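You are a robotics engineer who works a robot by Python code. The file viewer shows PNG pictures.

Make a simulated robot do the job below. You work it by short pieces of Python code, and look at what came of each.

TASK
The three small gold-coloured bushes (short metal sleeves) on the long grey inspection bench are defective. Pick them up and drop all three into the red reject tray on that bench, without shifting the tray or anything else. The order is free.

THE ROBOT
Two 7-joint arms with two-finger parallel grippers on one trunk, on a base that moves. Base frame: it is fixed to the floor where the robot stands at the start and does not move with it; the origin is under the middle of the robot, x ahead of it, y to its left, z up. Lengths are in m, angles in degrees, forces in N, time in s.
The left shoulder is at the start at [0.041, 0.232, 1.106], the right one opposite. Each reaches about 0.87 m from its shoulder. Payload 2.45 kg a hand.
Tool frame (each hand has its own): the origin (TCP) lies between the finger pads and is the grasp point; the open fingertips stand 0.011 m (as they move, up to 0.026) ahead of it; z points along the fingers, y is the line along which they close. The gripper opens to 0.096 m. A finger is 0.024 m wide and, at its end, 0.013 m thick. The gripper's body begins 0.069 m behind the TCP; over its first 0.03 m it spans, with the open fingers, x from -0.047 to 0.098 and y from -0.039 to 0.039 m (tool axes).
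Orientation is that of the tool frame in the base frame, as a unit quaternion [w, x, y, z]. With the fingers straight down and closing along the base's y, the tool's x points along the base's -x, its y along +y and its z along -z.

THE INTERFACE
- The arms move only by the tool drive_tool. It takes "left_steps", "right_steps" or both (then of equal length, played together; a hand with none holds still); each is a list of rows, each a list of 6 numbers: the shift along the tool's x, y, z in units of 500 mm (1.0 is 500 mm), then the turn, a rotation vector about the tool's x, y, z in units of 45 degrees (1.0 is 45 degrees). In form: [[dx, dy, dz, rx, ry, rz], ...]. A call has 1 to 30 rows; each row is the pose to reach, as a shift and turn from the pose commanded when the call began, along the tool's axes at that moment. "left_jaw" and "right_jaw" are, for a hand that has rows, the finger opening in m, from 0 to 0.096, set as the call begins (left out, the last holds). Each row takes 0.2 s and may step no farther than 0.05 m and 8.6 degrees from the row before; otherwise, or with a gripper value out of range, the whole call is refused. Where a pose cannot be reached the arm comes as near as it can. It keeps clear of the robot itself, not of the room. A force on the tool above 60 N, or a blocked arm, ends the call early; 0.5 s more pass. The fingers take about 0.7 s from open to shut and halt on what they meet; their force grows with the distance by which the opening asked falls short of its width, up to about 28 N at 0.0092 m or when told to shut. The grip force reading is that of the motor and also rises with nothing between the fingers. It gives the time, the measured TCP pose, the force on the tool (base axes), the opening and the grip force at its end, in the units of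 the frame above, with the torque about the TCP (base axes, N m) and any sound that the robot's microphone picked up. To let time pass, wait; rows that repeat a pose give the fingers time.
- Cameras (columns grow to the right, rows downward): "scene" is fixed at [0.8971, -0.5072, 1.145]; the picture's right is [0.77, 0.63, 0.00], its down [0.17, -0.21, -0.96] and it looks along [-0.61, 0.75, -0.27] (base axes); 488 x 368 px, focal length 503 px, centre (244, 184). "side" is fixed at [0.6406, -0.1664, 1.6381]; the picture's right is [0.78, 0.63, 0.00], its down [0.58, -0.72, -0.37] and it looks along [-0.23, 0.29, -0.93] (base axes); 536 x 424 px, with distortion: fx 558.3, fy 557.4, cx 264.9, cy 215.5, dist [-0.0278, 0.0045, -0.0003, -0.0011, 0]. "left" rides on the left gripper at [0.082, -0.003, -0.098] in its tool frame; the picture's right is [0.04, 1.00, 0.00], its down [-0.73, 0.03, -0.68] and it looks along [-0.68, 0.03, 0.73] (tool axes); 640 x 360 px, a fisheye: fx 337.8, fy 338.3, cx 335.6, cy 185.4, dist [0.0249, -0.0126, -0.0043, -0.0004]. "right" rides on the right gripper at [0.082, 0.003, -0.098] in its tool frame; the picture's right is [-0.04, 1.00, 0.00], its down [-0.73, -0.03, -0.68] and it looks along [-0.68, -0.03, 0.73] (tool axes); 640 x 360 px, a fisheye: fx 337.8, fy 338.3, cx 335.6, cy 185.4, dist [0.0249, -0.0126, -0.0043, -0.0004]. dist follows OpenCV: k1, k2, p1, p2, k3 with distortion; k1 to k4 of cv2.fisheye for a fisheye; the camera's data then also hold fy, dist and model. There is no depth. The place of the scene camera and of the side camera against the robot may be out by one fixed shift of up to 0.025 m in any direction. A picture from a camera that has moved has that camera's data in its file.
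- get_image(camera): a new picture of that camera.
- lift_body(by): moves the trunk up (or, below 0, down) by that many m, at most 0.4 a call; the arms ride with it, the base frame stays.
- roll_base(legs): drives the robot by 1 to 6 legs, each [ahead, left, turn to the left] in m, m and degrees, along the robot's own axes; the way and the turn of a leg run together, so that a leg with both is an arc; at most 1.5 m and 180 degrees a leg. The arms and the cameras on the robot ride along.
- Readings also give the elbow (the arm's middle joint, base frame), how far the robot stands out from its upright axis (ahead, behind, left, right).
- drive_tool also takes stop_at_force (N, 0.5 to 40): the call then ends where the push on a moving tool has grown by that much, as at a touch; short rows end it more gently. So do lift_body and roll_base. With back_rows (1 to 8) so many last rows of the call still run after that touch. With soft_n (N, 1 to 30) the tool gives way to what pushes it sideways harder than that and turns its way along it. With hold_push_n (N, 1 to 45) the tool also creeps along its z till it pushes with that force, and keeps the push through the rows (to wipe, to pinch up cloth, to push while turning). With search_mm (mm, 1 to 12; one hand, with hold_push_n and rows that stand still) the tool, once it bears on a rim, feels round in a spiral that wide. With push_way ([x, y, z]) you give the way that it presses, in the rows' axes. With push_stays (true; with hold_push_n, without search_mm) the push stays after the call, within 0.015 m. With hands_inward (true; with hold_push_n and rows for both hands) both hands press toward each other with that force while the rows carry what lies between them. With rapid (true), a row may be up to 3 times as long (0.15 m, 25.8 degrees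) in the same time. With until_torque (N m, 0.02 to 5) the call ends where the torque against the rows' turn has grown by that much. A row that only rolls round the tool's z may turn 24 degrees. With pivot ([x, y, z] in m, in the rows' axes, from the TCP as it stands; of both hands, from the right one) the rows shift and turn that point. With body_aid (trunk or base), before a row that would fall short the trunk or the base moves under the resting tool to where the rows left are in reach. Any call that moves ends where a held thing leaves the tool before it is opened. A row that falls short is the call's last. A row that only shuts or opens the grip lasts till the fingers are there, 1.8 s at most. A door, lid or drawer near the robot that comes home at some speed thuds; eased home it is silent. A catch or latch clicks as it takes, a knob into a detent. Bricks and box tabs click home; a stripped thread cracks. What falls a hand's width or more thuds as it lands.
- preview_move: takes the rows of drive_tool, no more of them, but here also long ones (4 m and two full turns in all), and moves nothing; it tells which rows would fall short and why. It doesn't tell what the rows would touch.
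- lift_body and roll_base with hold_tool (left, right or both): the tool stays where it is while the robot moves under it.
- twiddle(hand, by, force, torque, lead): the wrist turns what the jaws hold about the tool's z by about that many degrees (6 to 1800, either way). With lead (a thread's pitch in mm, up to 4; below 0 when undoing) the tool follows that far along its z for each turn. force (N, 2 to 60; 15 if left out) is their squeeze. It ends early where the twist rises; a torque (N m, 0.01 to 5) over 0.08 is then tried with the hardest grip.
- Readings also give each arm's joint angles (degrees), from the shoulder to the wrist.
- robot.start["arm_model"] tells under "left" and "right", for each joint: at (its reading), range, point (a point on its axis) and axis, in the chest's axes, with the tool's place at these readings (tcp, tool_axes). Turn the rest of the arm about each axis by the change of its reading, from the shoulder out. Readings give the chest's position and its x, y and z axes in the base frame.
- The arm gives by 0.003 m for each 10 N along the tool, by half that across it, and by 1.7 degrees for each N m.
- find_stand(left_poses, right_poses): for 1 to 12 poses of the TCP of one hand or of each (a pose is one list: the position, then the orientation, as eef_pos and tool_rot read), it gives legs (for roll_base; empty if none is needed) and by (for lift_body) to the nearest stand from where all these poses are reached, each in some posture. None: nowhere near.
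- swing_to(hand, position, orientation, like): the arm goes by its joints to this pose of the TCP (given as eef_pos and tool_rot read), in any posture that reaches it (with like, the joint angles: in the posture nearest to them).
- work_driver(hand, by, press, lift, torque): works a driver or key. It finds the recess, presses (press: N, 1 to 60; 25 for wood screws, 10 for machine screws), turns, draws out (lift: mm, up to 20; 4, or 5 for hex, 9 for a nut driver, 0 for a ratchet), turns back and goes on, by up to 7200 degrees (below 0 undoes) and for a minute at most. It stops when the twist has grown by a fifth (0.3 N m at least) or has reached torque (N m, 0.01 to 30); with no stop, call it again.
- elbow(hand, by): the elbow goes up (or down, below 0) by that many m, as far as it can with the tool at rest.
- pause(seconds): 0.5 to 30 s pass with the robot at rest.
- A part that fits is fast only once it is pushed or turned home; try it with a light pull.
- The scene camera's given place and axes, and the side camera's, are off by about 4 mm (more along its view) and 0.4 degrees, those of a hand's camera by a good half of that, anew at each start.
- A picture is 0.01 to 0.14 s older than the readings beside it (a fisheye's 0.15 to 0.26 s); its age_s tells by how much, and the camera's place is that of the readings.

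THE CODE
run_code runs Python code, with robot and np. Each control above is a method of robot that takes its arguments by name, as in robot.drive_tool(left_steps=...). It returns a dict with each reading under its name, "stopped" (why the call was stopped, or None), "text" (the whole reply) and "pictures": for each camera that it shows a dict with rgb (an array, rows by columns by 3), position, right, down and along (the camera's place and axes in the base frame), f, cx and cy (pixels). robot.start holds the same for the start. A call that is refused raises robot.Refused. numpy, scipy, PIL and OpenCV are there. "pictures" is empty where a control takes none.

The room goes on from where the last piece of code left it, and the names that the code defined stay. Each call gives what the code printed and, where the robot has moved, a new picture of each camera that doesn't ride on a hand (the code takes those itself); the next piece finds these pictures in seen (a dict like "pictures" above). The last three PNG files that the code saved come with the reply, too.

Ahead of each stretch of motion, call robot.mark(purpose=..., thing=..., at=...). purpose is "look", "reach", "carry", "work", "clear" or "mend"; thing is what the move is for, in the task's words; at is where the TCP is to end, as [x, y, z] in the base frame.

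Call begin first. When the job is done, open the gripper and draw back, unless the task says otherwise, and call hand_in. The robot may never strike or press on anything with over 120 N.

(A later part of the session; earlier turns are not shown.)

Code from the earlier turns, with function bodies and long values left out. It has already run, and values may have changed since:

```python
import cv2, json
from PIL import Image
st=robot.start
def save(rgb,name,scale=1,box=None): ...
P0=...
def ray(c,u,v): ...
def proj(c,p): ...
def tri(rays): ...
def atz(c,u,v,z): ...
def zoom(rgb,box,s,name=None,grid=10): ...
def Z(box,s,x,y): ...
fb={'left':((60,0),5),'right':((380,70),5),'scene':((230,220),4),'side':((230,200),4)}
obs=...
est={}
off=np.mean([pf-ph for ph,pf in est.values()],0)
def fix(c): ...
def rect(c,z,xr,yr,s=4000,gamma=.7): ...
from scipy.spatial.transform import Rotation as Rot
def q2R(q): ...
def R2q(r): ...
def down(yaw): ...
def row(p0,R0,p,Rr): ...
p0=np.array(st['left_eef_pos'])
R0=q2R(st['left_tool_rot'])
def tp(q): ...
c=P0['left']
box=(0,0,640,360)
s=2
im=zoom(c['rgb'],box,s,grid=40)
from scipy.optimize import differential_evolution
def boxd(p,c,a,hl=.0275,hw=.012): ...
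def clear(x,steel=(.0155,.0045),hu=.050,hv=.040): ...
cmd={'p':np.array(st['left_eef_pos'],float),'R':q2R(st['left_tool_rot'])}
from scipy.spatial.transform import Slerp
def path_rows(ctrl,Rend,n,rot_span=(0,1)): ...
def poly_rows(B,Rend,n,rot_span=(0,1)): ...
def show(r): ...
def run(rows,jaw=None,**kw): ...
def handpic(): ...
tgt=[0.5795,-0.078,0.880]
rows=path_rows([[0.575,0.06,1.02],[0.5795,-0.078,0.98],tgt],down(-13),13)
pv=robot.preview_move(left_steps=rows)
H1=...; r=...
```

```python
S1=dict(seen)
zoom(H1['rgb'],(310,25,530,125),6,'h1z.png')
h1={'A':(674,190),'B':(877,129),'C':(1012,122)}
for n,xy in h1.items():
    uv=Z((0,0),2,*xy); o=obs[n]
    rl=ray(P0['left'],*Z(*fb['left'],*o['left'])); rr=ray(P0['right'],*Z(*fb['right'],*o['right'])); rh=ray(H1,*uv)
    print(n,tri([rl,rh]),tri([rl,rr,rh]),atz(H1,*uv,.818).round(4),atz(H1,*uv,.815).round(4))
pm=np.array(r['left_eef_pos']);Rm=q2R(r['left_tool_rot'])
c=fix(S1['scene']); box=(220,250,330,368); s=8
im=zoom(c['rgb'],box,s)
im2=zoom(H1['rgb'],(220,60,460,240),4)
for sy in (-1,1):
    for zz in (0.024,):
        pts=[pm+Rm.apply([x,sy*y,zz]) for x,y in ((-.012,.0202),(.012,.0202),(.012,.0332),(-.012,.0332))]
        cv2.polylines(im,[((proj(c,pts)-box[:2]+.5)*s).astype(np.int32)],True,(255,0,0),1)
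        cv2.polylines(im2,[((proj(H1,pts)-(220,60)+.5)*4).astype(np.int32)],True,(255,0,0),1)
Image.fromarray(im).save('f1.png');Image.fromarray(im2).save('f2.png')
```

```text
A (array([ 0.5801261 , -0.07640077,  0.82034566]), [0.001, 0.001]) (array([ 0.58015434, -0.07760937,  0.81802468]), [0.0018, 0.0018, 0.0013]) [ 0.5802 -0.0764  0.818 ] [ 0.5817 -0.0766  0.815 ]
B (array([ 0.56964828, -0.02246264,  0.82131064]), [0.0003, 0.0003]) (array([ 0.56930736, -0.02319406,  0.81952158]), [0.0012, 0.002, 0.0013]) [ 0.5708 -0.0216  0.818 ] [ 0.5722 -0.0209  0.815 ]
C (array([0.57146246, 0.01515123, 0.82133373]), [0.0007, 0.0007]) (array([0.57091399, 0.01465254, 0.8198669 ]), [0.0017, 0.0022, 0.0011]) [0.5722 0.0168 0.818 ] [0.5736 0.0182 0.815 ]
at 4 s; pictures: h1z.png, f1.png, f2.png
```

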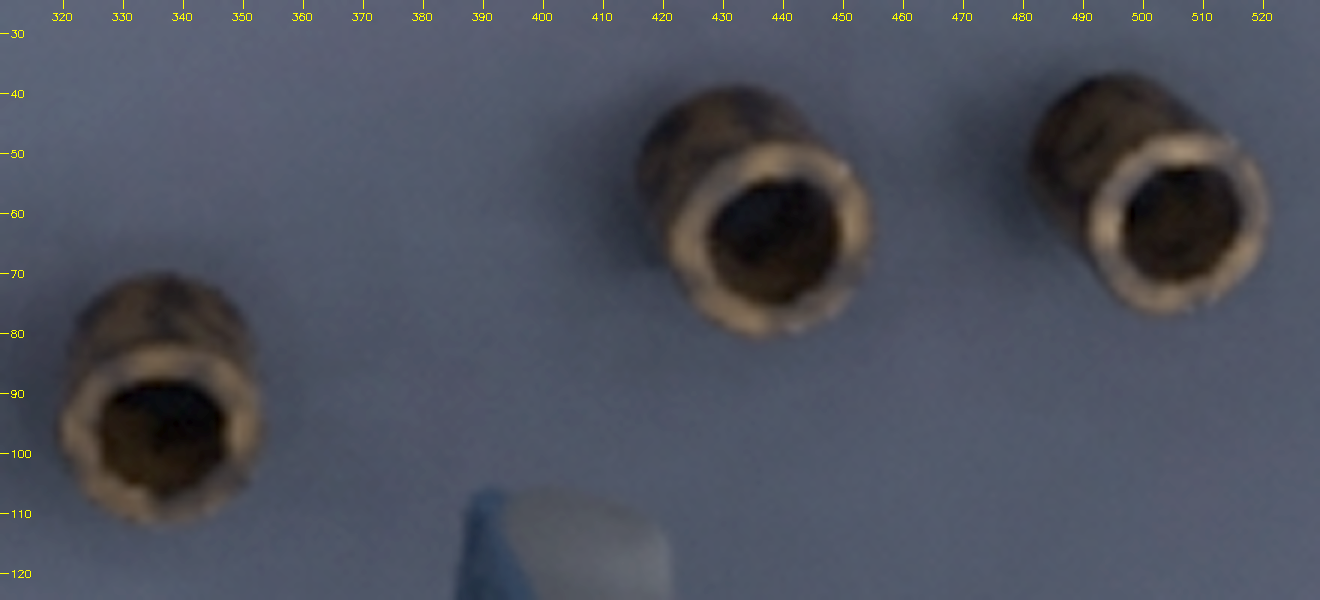

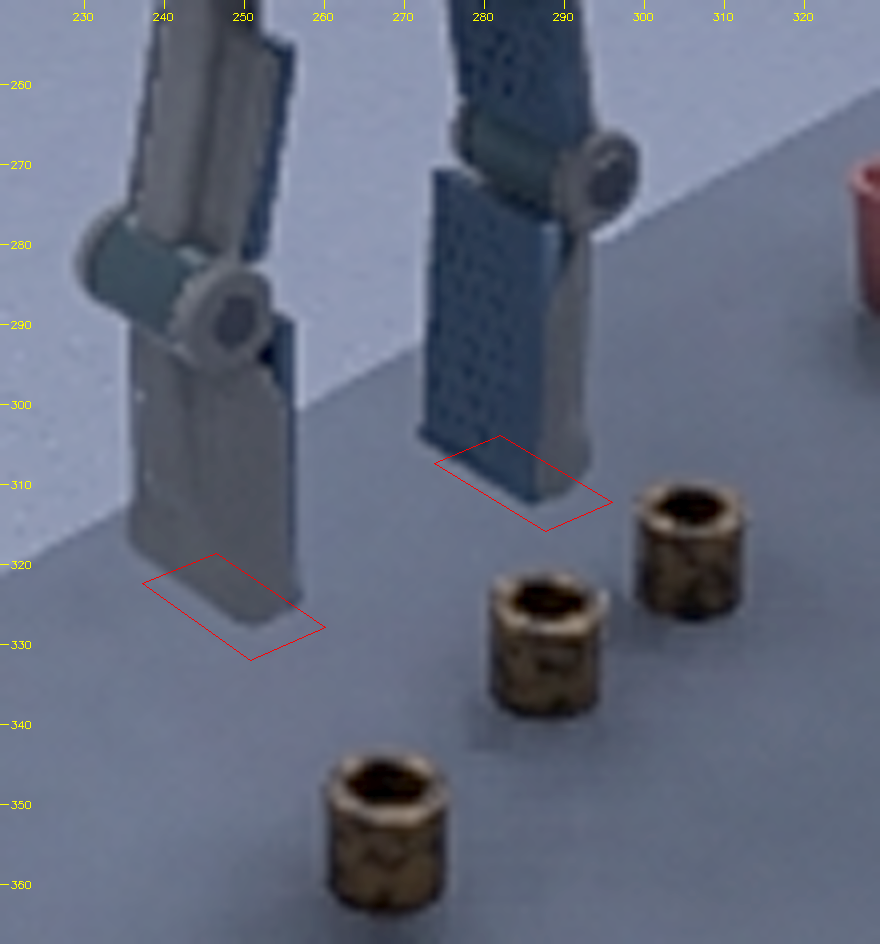

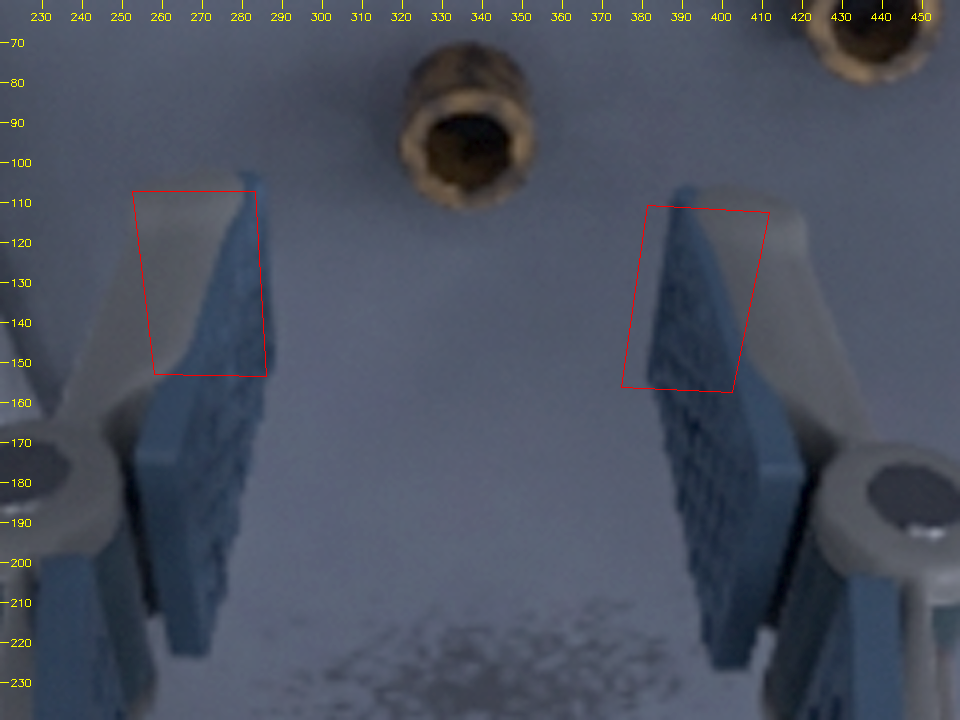

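```python
from scipy.optimize import least_squares
# views: name -> (camera dict, mount id)
V={'scene':(P0['scene'],'scene'),'side':(P0['side'],'side'),'left':(P0['left'],'L'),'right':(P0['right'],'R'),'H1':(H1,'L')}
OB=[]  # (view, point, uv, sigma)
for n,o in obs.items():
    for k,xy in o.items(): OB.append((k,n,Z(*fb[k],*xy),.5 if n in('A','B','C','steel') else 1.2))
for n,xy in {'A':(162,434),'B':(772,240),'C':(1180,223)}.items(): OB.append(('H1',n,Z((310,25),6,*xy),.6))
# finger pad tip corners: (view, TCP pose, x, side, state, uv)
FO=[('H1',(pm,Rm),.012,-1,1,Z((220,60),4,263,172)),('H1',(pm,Rm),.012,1,1,Z((220,60),4,675,187)),
    ('H1',(pm,Rm),-.012,-1,1,Z((220,60),4,276,364)),('H1',(pm,Rm),-.012,1,1,Z((220,60),4,647,378)),
    ('scene',(pm,Rm),.012,1,1,Z((220,250),8,418,435)),('scene',(pm,Rm),-.012,1,1,Z((220,250),8,533,503)),('scene',(pm,Rm),-.012,-1,1,Z((220,250),8,301,597)),
    ('scene',(p0,R0),.012,1,0,Z((350,0),9,406,841)),('scene',(p0,R0),-.012,1,0,Z((350,0),9,535,846)),
    ('left',(p0,R0),.012,-1,0,Z((0,0),2,419,246)),('left',(p0,R0),.012,1,0,Z((0,0),2,925,263)),
    ('left',(p0,R0),-.012,-1,0,Z((0,0),2,438,335)),('left',(p0,R0),-.012,1,0,Z((0,0),2,900,353))]
def camcorr(c,mid,x):
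    i={'scene':0,'side':1,'L':2,'R':3}[mid]; d=x[3+6*i:9+6*i]
    M=np.stack([c['right'],c['down'],c['along']],1); c=dict(c)
    c['position']=np.array(c['position'])+M@d[:3]+(x[:3] if i<2 else 0)
    M2=M@Rot.from_rotvec(d[3:]).as_matrix(); c['right'],c['down'],c['along']=M2.T
    return c
def BA(init):
    names=list(init)
    def res(x):
        C={k:camcorr(c,m,x) for k,(c,m) in V.items()}; out=[x[:3]/.02]
        for i,(sp,sr) in enumerate([(.003,.3),(.003,.3),(.0016,.18),(.0016,.18)]):
            out+= [x[3+6*i:6+6*i]/sp,np.degrees(x[6+6*i:9+6*i])/sr]
        f=x[27:32]; out.append((f-[.011,.024,.049,.021,1])/[.0015,.0015,.002,.001,.08])
        pts=dict(zip(names,x[32:].reshape(-1,3)))
        for v,n,uv,s in OB: out.append((proj(C[v],pts[n])[0]-uv)/s)
        for v,(p,Rr),fx,sy,k,uv in FO: out.append((proj(C[v],p+Rr.apply([fx*f[4],sy*f[2+k],f[k]]))[0]-uv)/(1.0 if v=='scene' else 1.5))
        return np.concatenate(out)
    x0=np.r_[-off,np.zeros(24),[.011,.024,.049,.021,1],np.ravel([init[n] for n in names])]
    s=least_squares(res,x0,x_scale=.001,loss='soft_l1'); sd=np.sqrt(np.diag(np.linalg.inv(s.jac.T@s.jac)))
    print('cost',round(s.cost,1),'n',len(s.fun),'shift',s.x[:3].round(4),'fingers',s.x[27:32].round(4),'L',s.x[15:18].round(4),np.degrees(s.x[18:21]).round(2))
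    pts=dict(zip(names,s.x[32:].reshape(-1,3)))
    for n,e in zip(names,sd[32:].reshape(-1,3)): print(n,pts[n].round(4),e.round(4))
    return s.x,pts
X,PT=BA({n:e[0] for n,e in est.items()})
```

```text
cost 18.5 n 128 shift [-0.0141  0.022   0.0076] fingers [0.0097 0.0241 0.0483 0.0206 0.9775] L [-0.0013  0.0005  0.005 ] [-0.01 -0.05  0.1 ]
A [ 0.5838 -0.0785  0.8171] [0.0006 0.0005 0.0014]
B [ 0.5735 -0.0242  0.8173] [0.0006 0.0005 0.0014]
C [0.5754 0.0137 0.8173] [0.0006 0.0007 0.0014]
steel [0.6181 0.1424 0.8257] [0.0007 0.0008 0.0014]
c_near_r [0.5445 0.1149 0.8281] [0.0012 0.0012 0.0019]
c_near_l [0.5633 0.1918 0.8284] [0.0011 0.0012 0.002 ]
c_far_l [0.6595 0.1683 0.8284] [0.0012 0.0012 0.0019]
c_far_r [0.6412 0.0906 0.8294] [0.0011 0.0012 0.0018]
at 4 s; pictures: none, as the robot has not moved
```

```python
bias=np.array(r['left_eef_pos'])-cmd['p']
g=np.array([0.5833,-0.0785,0.8315])
robot.mark(purpose='reach',thing='first gold bush',at=g.tolist())
t=g-bias
r=run(path_rows([[t[0],t[1],.86],t],down(-13),4))
if not r['stopped'] and np.linalg.norm(r['left_force'])<5:
    r=run([[0]*6],jaw=0.0)
H2=handpic(); zoom(H2['rgb'],(160,40,520,260),3,'h2.png',grid=20)
zoom(robot.get_image(camera='scene')['pictures']['scene']['rgb'],(220,280,330,368),8,'s2.png')
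```

```text
stopped None | t 5.0 | pos [0.5843, -0.0792, 0.83] cmd [ 0.5847 -0.0781  0.8303] | rot err [0.13 0.1  0.03]
 force [0.2, -0.2, 0.8] width 0.0404 grip 0.1 joints [89.9, -5.9, -93.2, 49.5, 87.2, -84.3, 42.9] elbow [0.3788, 0.1681, 1.0728]
  ["left joints allow a turn about the tool's z of: [210.0, -130.0]"]
stopped None | t 5.8 | pos [0.5845, -0.0788, 0.8303] cmd [ 0.5847 -0.0781  0.8303] | rot err [0.24 0.09 0.03]
 force [-0.1, -1.1, -0.2] width 0.0001 grip 20.5 joints [89.9, -6.0, -93.2, 49.4, 87.3, -84.3, 42.8] elbow [0.3788, 0.1681, 1.0728]
  ["left joints allow a turn about the tool's z of: [210.0, -130.0]"]
at 6 s; pictures: scene, side, h2.png, s2.png
```

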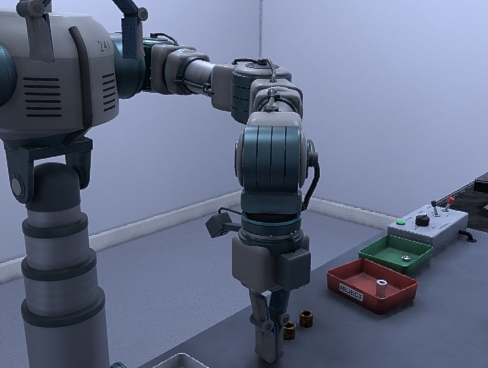

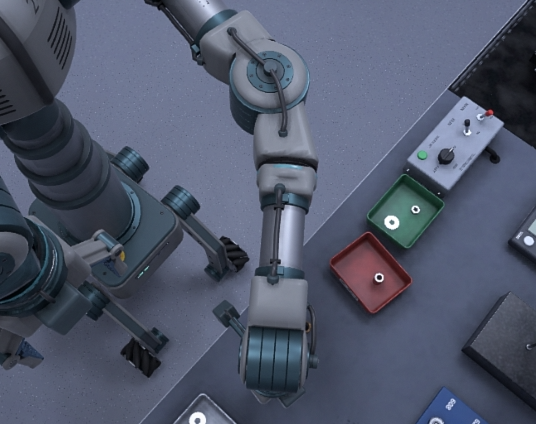

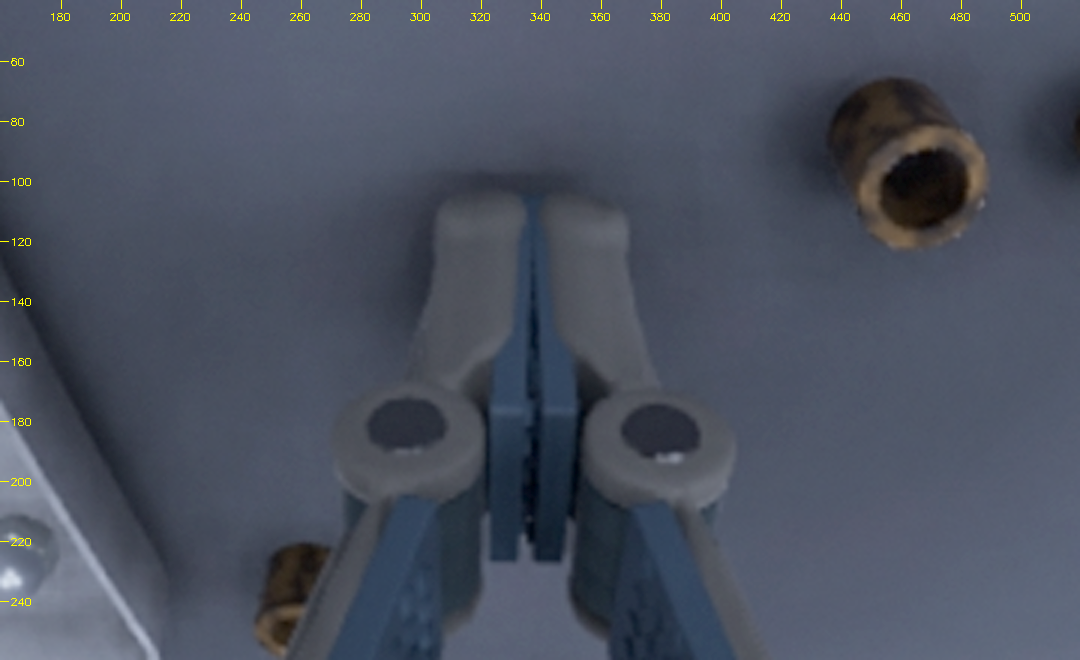

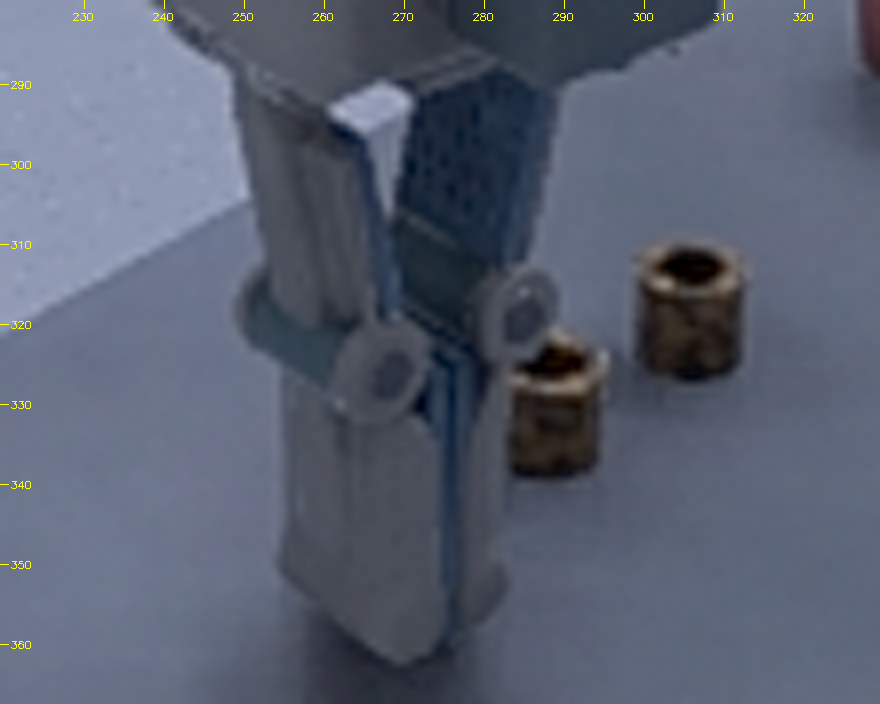

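```python
print(r['text'])
H2=handpic(); zoom(H2['rgb'],(0,0,640,360),2,'h2.png',grid=40)
zoom(H2['rgb'],(220,190,320,290),8,'h2b.png',grid=10)
S2={k:robot.get_image(camera=k)['pictures'][k] for k in('scene','side')}
HR=robot.get_image(camera='right')['pictures']['right']
zoom(HR['rgb'],(300,40,560,220),5,'hr.png',grid=20)
```

```text
time_s: 5.8
left_eef_pos: [0.5845, -0.0788, 0.8303]
left_tool_rot: [-0.001, 0.113, 0.994, 0.002]
left_force: [-0.1, -1.1, -0.2]
left_mean force: [0.22, -0.07, -0.06]
left_torque: [0.0, 0.02, 0.02]
left_gripper_width: 0.0001
left_finger_force: 20.5
left_joint angles: [89.9, -6.0, -93.2, 49.4, 87.3, -84.3, 42.8]
left_elbow: [0.3788, 0.1681, 1.0728]
right_eef_pos: [0.4201, -0.1707, 1.1444]
right_tool_rot: [-0.001, 0.0, 1.0, 0.0]
right_force: [0.6, 0.7, 0.0]
right_mean force: [0.04, 0.08, -0.28]
right_torque: [0.0, 0.01, -0.01]
right_gripper_width: 0.096
right_finger_force: 0.0
right_joint angles: [114.5, 39.9, -71.0, 104.8, -66.1, 115.1, -107.2]
right_elbow: [0.3019, -0.4341, 1.2081]
left joints allow a turn about the tool's z of: [210.0, -130.0]
trunk travel left (down, up): [-0.275, 0.292]
robot x, y, heading: [0.0012, -0.0021, 0.2]
stands out: [0.637, 0.275, 0.292, 0.507]
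chest position: [0.0255, -0.001, 1.1081]
chest axes: [[0.9948, 0.0002, -0.1018], [0.0, 1.0, 0.0019], [0.1018, -0.0019, 0.9948]]
at 6 s; pictures: h2.png, h2b.png, hr.png
```

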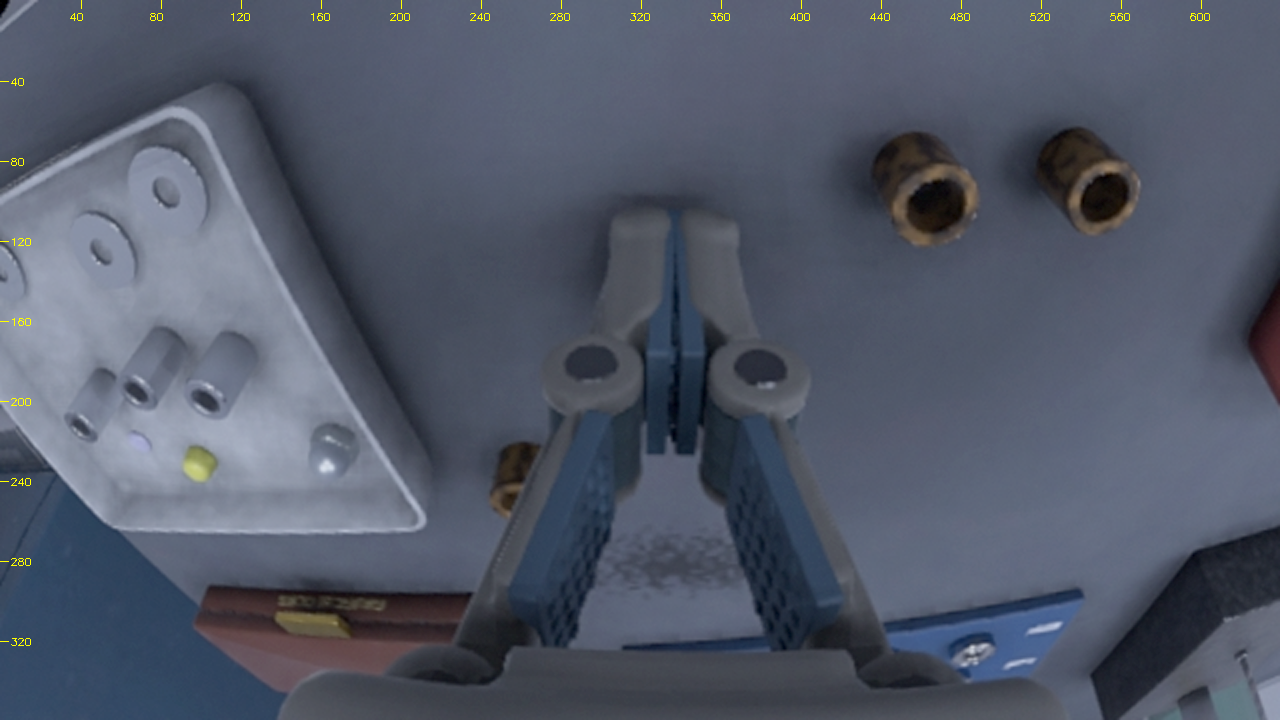

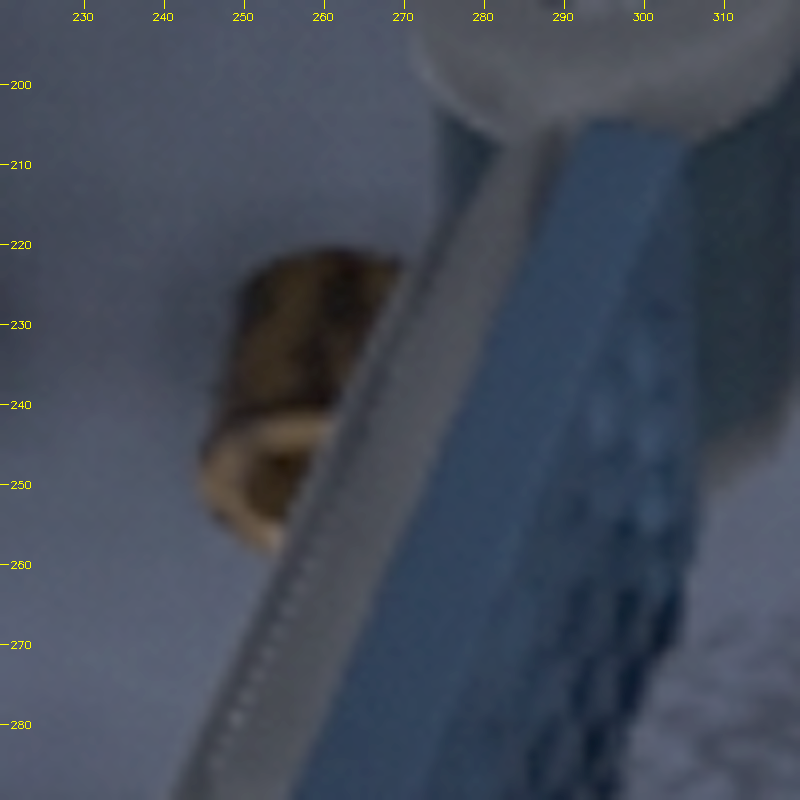

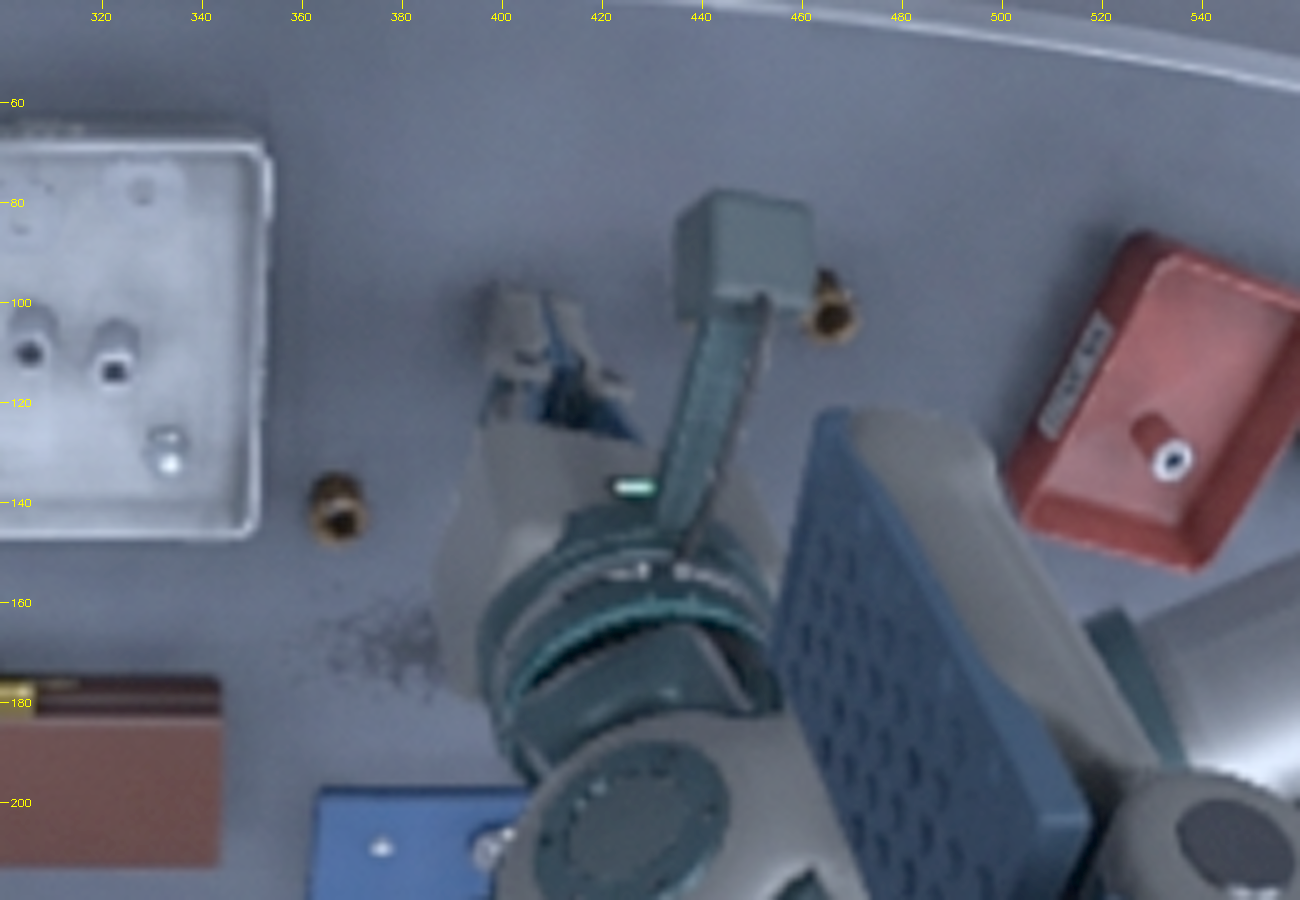

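```python
pm2=np.array(r['left_eef_pos']);Rm2=q2R(r['left_tool_rot'])
V['H2']=(H2,'L'); V['HR']=(HR,'R')
OB+= [('H2','B',Z((160,40),3,923,187),.7),('H2','C',Z((0,0),2,1104,196),.8),('H2','A2',Z((220,190),8,294,483),1.5),('HR','A2',Z((300,40),5,339,520),.6),('HR','C',Z((300,40),5,831,317),.6),('HR','steel',Z((300,40),5,1172,460),.6)]
init=dict(PT); init['A2']=np.array([.65,-.13,.817])
X,PT=BA(init)
c2=camcorr(H2,'L',X)
im=zoom(H2['rgb'],(240,60,440,240),5)
a=np.linspace(0,2*np.pi,40)
for z in (0.817,0.800):
    pts=np.stack([PT['A'][0]+.009*np.cos(a),PT['A'][1]+.009*np.sin(a),z+0*a],1)
    cv2.polylines(im,[((proj(c2,pts)-(240,60)+.5)*5).astype(np.int32)],True,(255,200,0),1)
for sy in(-1,1):
    pts=[pm2+Rm2.apply([x,sy*y,.026]) for x,y in ((-.012,0),(.012,0),(.012,.013),(-.012,.013))]
    cv2.polylines(im,[((proj(c2,pts)-(240,60)+.5)*5).astype(np.int32)],True,(255,0,0),1)
Image.fromarray(im).save('chk.png')
print('A in tool',Rm2.inv().apply(PT['A']-pm2).round(4),'A2',Rm2.inv().apply(PT['A2']-pm2).round(4))
```

```text
cost 26.2 n 140 shift [-0.0136  0.0215  0.0079] fingers [0.0096 0.0242 0.0488 0.0208 0.988 ] L [-0.0016  0.0006  0.0033] [-0.08  0.05  0.14]
A [ 0.5838 -0.0785  0.8169] [0.0006 0.0005 0.0014]
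B [ 0.5734 -0.0245  0.817 ] [0.0005 0.0006 0.0013]
C [0.5753 0.0134 0.8168] [0.0006 0.0007 0.0013]
steel [0.6182 0.1423 0.8254] [0.0007 0.0007 0.0014]
c_near_r [0.5444 0.1147 0.8279] [0.0013 0.0012 0.0019]
c_near_l [0.5632 0.1918 0.828 ] [0.0011 0.0012 0.002 ]
c_far_l [0.6597 0.1683 0.828 ] [0.0012 0.0012 0.0019]
c_far_r [0.6413 0.0904 0.8291] [0.0011 0.0012 0.0018]
A2 [ 0.6444 -0.1334  0.8184] [0.0025 0.0012 0.0027]
A in tool [0.0007 0.     0.0134] A2 [-0.0706 -0.0399  0.0116]
at 6 s; pictures: chk.png
```

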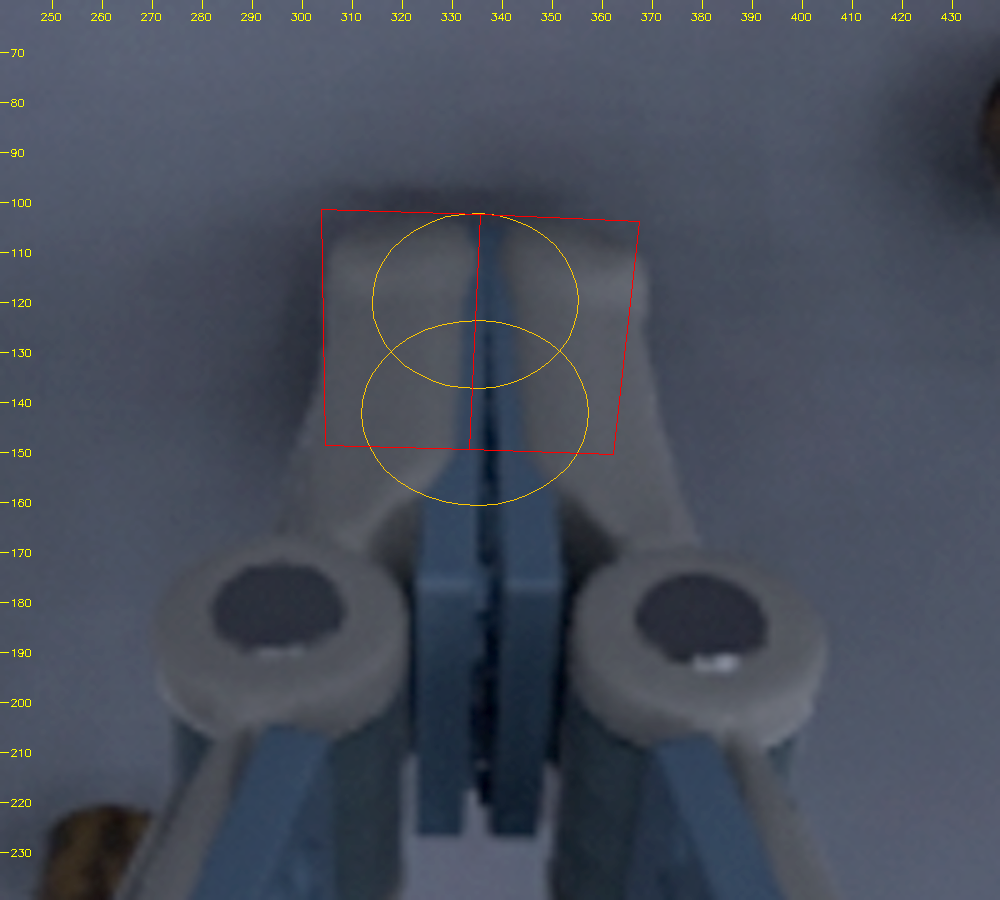

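```python
# bush height and diameter from the close view
c2=camcorr(H2,'L',X)
im=zoom(H2['rgb'],(420,50,520,135),8)
for z,col in ((PT['B'][2],(255,255,0)),(0.799,(0,255,0))):
    pts=np.stack([PT['B'][0]+.009*np.cos(a),PT['B'][1]+.009*np.sin(a),z+0*a],1)
    cv2.polylines(im,[((proj(c2,pts)-(420,50)+.5)*8).astype(np.int32)],True,col,1)
Image.fromarray(im).save('chk.png')
g=np.array([PT['B'][0],PT['B'][1],0.8285]); t=g+[0.0003,0.0005,0]
rows=path_rows([cmd['p']+[0,0,.085],t+[0,0,.085],t],down(-103),18,rot_span=(0.0,0.86))
print(np.abs(np.diff(np.array([[0]*6]+rows)[:,5])).max()*45)
for q in rows: print((cmd['p']+cmd['R'].apply(np.array(q[:3])*.5)).round(3),round(q[5]*45),end=' | ')
print(robot.preview_move(left_steps=rows)['text'])
```

```text
7.967269595176578
[ 0.585 -0.078  0.833] 2 | [ 0.585 -0.078  0.838] 6 | [ 0.585 -0.078  0.845] 10 | [ 0.584 -0.077  0.853] 16 | [ 0.584 -0.075  0.862] 22 | [ 0.584 -0.072  0.871] 29 | [ 0.583 -0.068  0.881] 37 | [ 0.581 -0.061  0.89 ] 44 | [ 0.579 -0.05   0.893] 52 | [ 0.577 -0.041  0.888] 60 | [ 0.576 -0.034  0.879] 68 | [ 0.575 -0.03   0.87 ] 76 | [ 0.574 -0.027  0.86 ] 83 | [ 0.574 -0.025  0.851] 89 | [ 0.574 -0.025  0.843] 90 | [ 0.574 -0.024  0.837] 90 | [ 0.574 -0.024  0.832] 90 | [ 0.574 -0.024  0.828] 90 | every row is in reach
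at 6 s; pictures: scene, side, chk.png
```

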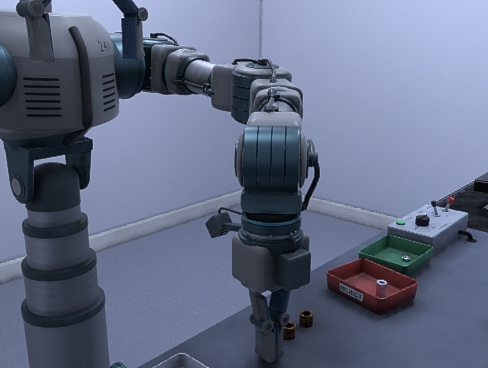

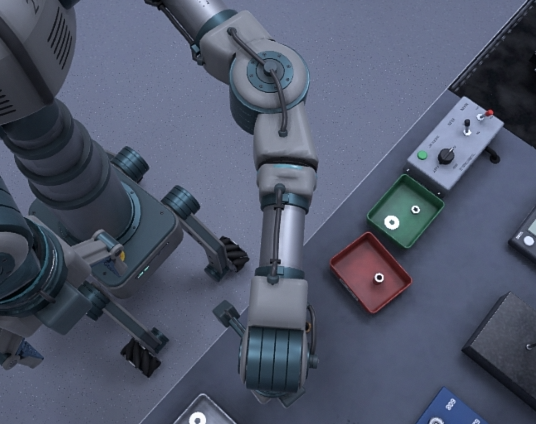

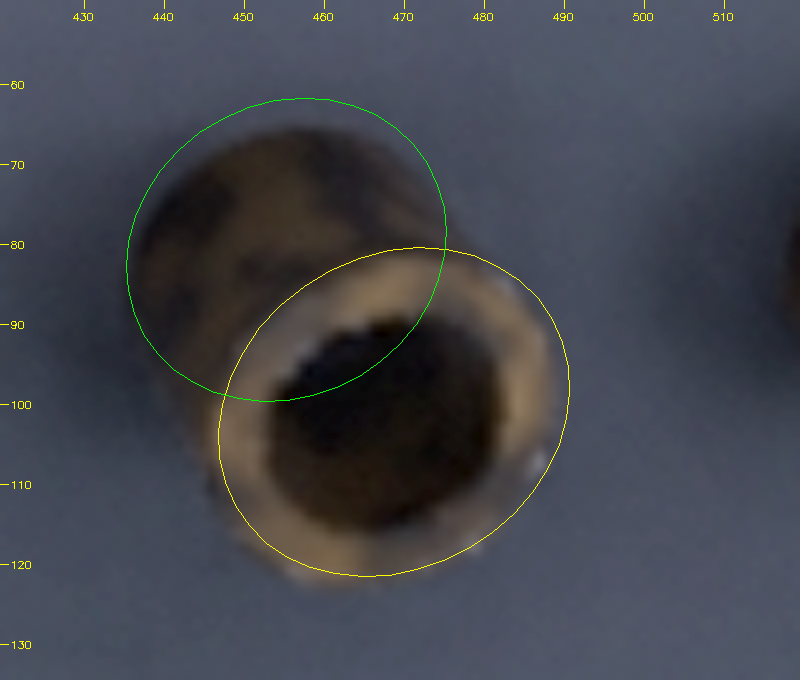

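```python
g=np.array([PT['B'][0],PT['B'][1],0.829]); t=g+[0.0003,0.0005,0]
rows=path_rows([cmd['p']+[0,0,.085],t+[0,0,.085],t],down(-103),18,rot_span=(0.0,0.86))
robot.mark(purpose='reach',thing='middle gold bush',at=g.tolist())
r=run(rows,jaw=0.034)
H3=handpic(); zoom(H3['rgb'],(160,40,520,260),3,'h3.png',grid=20)
zoom(robot.get_image(camera='scene')['pictures']['scene']['rgb'],(230,280,340,368),8,'s3.png')
c3=camcorr(H3,'L',X); print('B expected at',proj(c3,PT['B']))
```

```text
stopped None | t 9.8 | pos [0.5729, -0.0229, 0.828] cmd [ 0.5737 -0.024   0.829 ] | rot err [ 0.39 -0.13  0.25]
 force [0.1, 0.1, -0.2] width 0.034 grip 0.0 joints [90.9, 5.4, -94.5, 64.9, 87.5, -83.5, -42.8] elbow [0.3816, 0.2358, 1.0766]
  ["left joints allow a turn about the tool's z of: [120.0, -210.0]"]
B expected at [[340.72260229 150.12798641]]
at 10 s; pictures: scene, side, h3.png, s3.png
```

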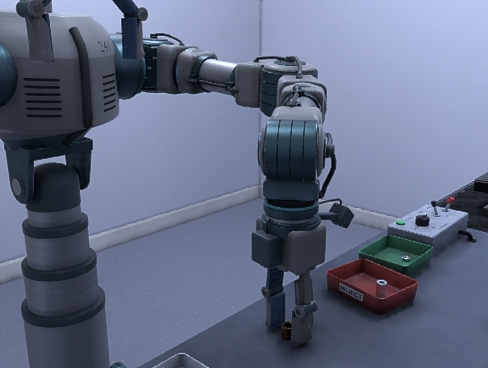

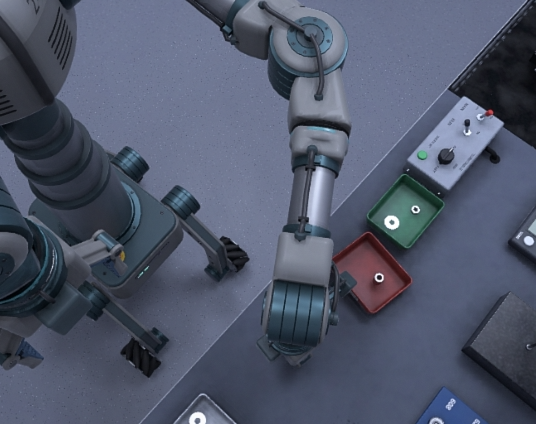

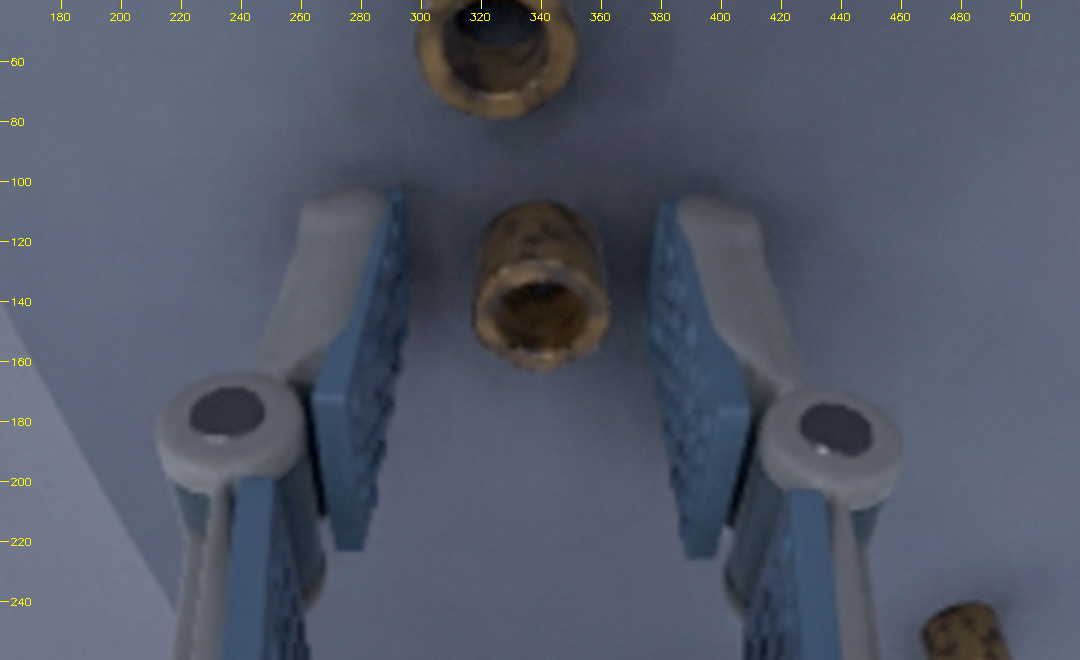

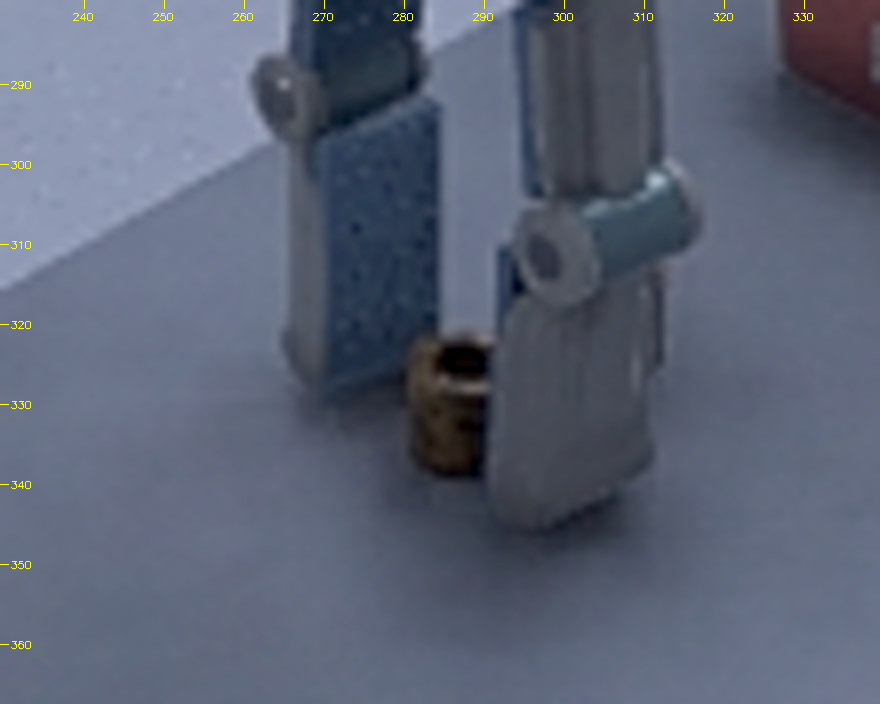

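```python
r=run([[0]*6],jaw=0.0155)
H4=handpic(); zoom(H4['rgb'],(160,40,520,260),3,'h4.png',grid=20)
```

```text
stopped None | t 10.4 | pos [0.5725, -0.024, 0.8301] cmd [ 0.5737 -0.024   0.829 ] | rot err [ 0.23 -0.11 -0.32]
 force [-0.9, -1.4, 1.3] width 0.018 grip 7.5 joints [90.9, 5.2, -94.5, 64.8, 87.5, -83.6, -43.4] elbow [0.3838, 0.234, 1.0768]
  ["left joints allow a turn about the tool's z of: [120.0, -210.0]"]
at 10 s; pictures: scene, side, h4.png
```

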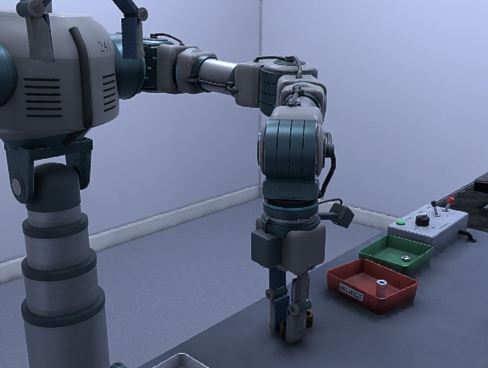

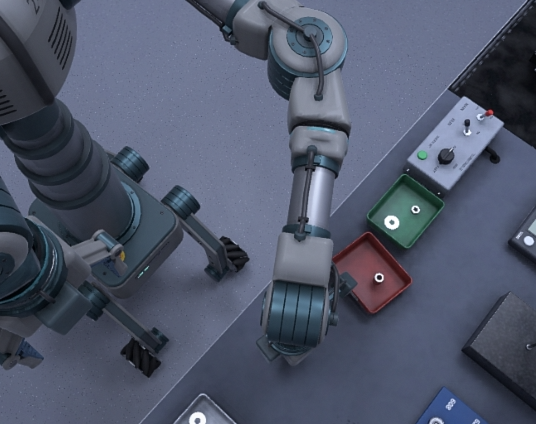

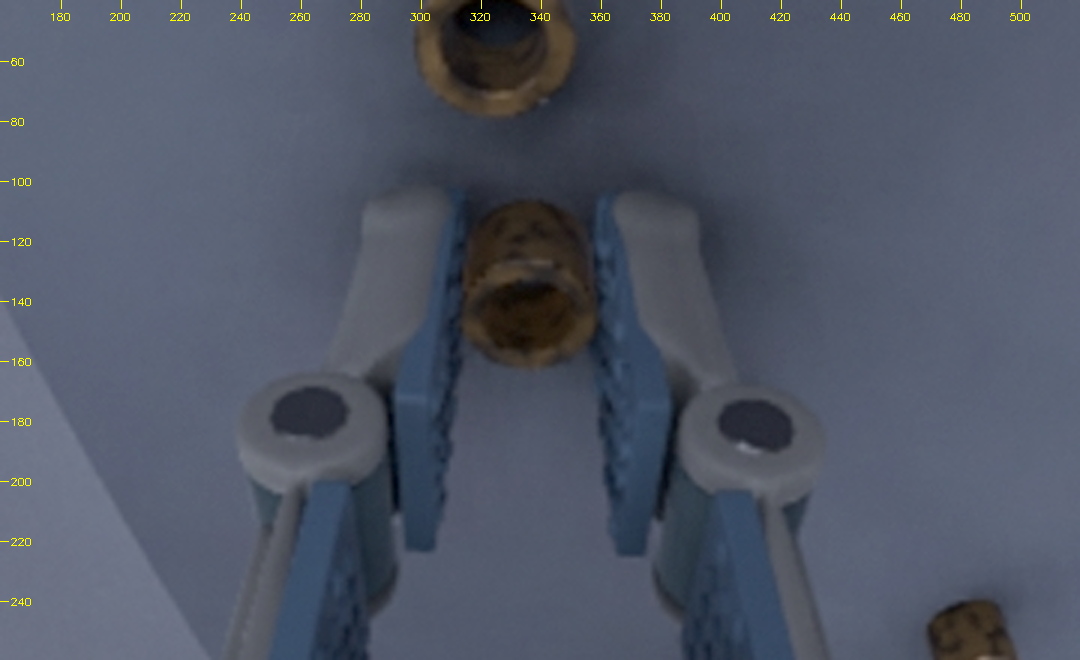

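```python
TC=np.mean([PT[k][:2] for k in PT if k.startswith('c_')],0); TA=np.radians(-13.7)
U=np.array([np.cos(TA),np.sin(TA)]);W=np.array([-np.sin(TA),np.cos(TA)])
def spot(u,v,z): return np.r_[TC+u*U+v*W,z]
print('steel uv',(PT['steel'][:2]-TC)@U,(PT['steel'][:2]-TC)@W)
t=spot(.016,-.0215,.870)
rows=path_rows([cmd['p']+[0,0,.085],t+[-.005,-.02,.04],t],down(-103.7),11)
robot.mark(purpose='carry',thing='middle gold bush',at=spot(.016,-.0215,.835).tolist())
r=run(rows)
H5=handpic(); 
def overlay(H,name,box=(140,0,540,260),s=3):
    c=camcorr(H,'L',X); im=zoom(H['rgb'],box,s,grid=20)
    def pl(pts,col): cv2.polylines(im,[((proj(c,np.array(pts))-box[:2]+.5)*s).astype(np.int32)],True,col,1)
    cs=[(-.051,-.041),(.051,-.041),(.051,.041),(-.051,.041)]
    pl([spot(*(np.array(cs[i])*(1-k)+np.array(cs[(i+1)%4])*k),.8283) for i in range(4) for k in np.linspace(0,1,12)],(0,255,255))
    pl(np.stack([PT['steel'][0]+.0075*np.cos(a),PT['steel'][1]+.0075*np.sin(a),PT['steel'][2]+0*a],1),(0,255,0))
    Image.fromarray(im).save(name)
overlay(H5,'h5.png')
zoom(robot.get_image(camera='scene')['pictures']['scene']['rgb'],(310,220,440,330),7,'s5.png')
```

```text
steel uv 0.015330210606395623 0.004798113242431184
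stopped None | t 14.0 | pos [0.6125, 0.1175, 0.8697] cmd [0.6126 0.1166 0.87  ] | rot err [ 0.25  0.05 -0.11]
 force [0.1, 0.5, -2.3] width 0.018 grip 6.9 joints [94.9, 21.4, -92.8, 69.0, 90.0, -86.9, -56.2] elbow [0.3707, 0.3297, 1.0983]
  ["left joints allow a turn about the tool's z of: [110.0, -230.0]"]
at 14 s; pictures: scene, side, h5.png, s5.png
```

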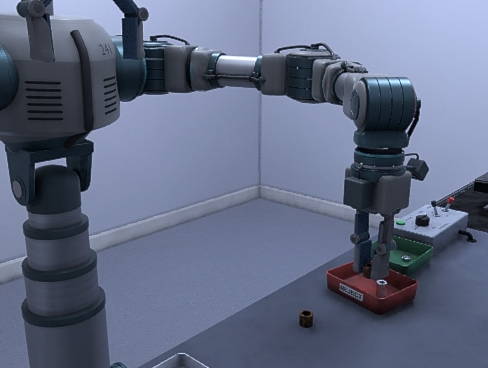

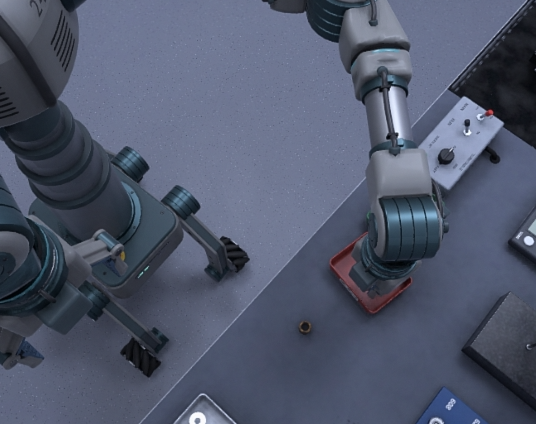

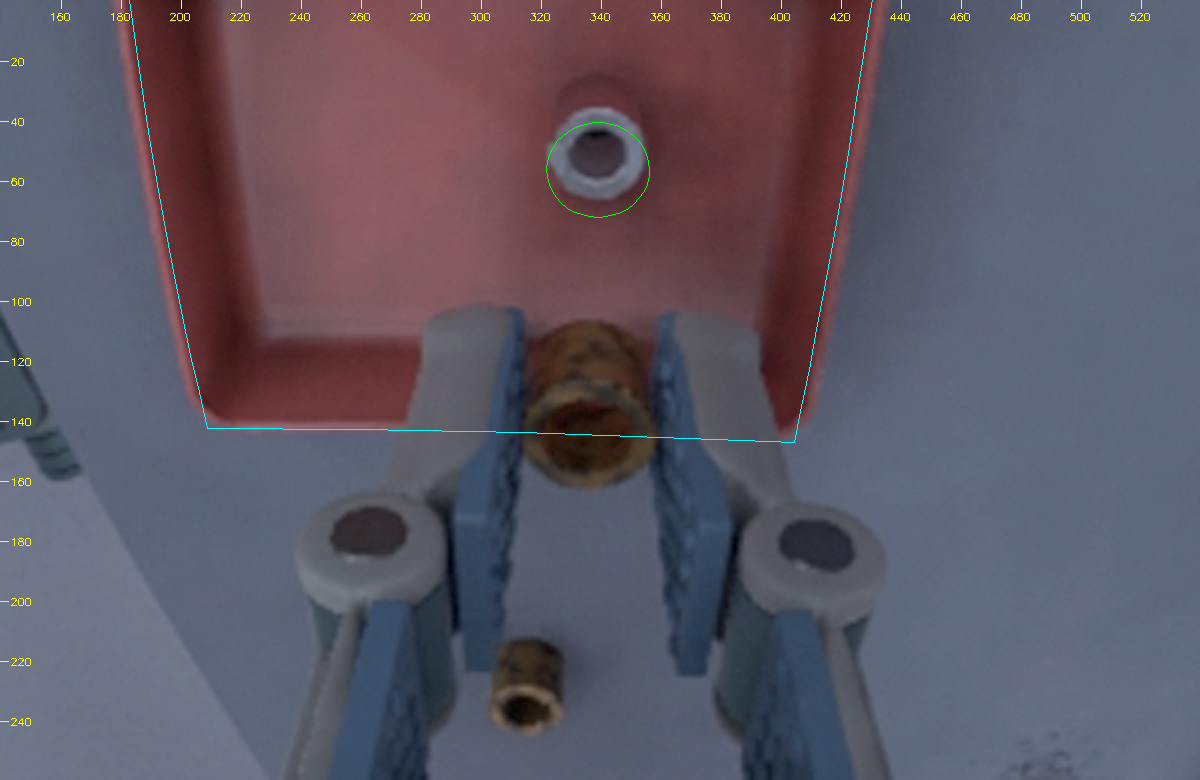

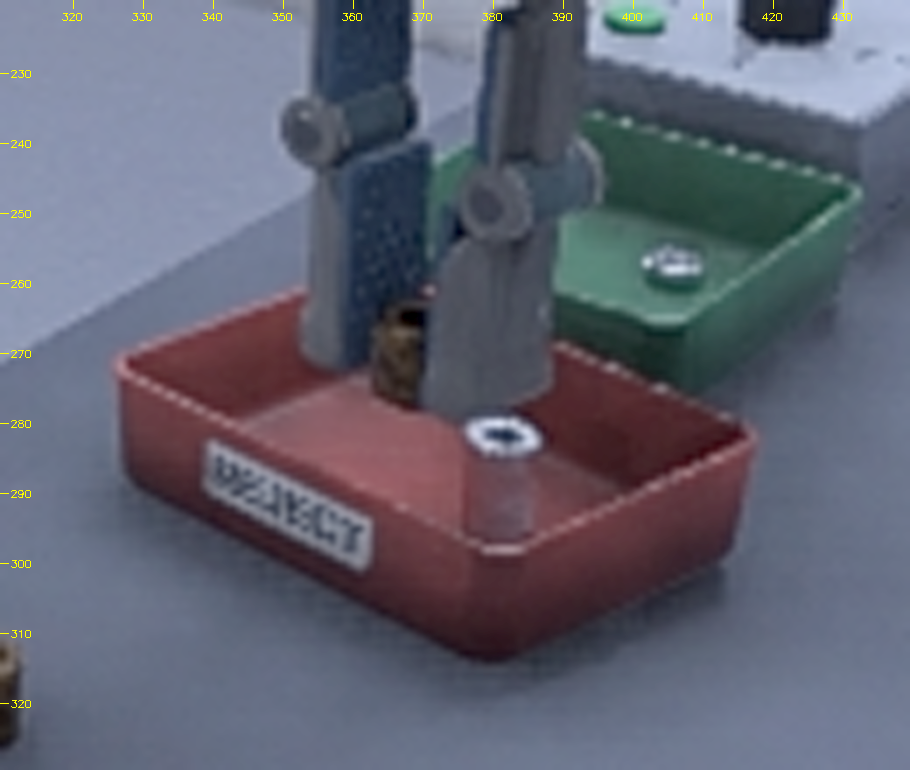

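```python
t=spot(.0165,-.0200,.8355)
robot.mark(purpose='carry',thing='middle gold bush',at=t.tolist())
r=run(path_rows([t+[0,0,.015],t],down(-103.7),4))
if not r['stopped'] and np.linalg.norm(r['left_force'])<5:
    robot.mark(purpose='clear',thing='middle gold bush',at=t.tolist())
    r=run([[0]*6],jaw=0.025)
H6=handpic(); overlay(H6,'h6.png')
zoom(robot.get_image(camera='scene')['pictures']['scene']['rgb'],(310,220,440,330),7,'s6.png')
```

```text
stopped None | t 15.3 | pos [0.6124, 0.1169, 0.8347] cmd [0.6134 0.118  0.8355] | rot err [ 0.25  0.05 -0.11]
 force [-0.1, 0.2, -0.4] width 0.018 grip 7.2 joints [91.6, 21.1, -93.6, 67.8, 88.1, -83.8, -56.8] elbow [0.3721, 0.3244, 1.0811]
  ["left joints allow a turn about the tool's z of: [110.0, -230.0]"]
stopped None | t 15.8 | pos [0.6126, 0.1168, 0.8351] cmd [0.6134 0.118  0.8355] | rot err [ 0.25  0.05 -0.11]
 force [0.2, 0.3, 0.5] width 0.0241 grip 0.0 joints [91.7, 21.0, -93.6, 67.7, 88.1, -83.9, -56.9] elbow [0.3721, 0.3244, 1.0811]
  ["left joints allow a turn about the tool's z of: [110.0, -230.0]"]
at 16 s; pictures: scene, side, h6.png, s6.png
```

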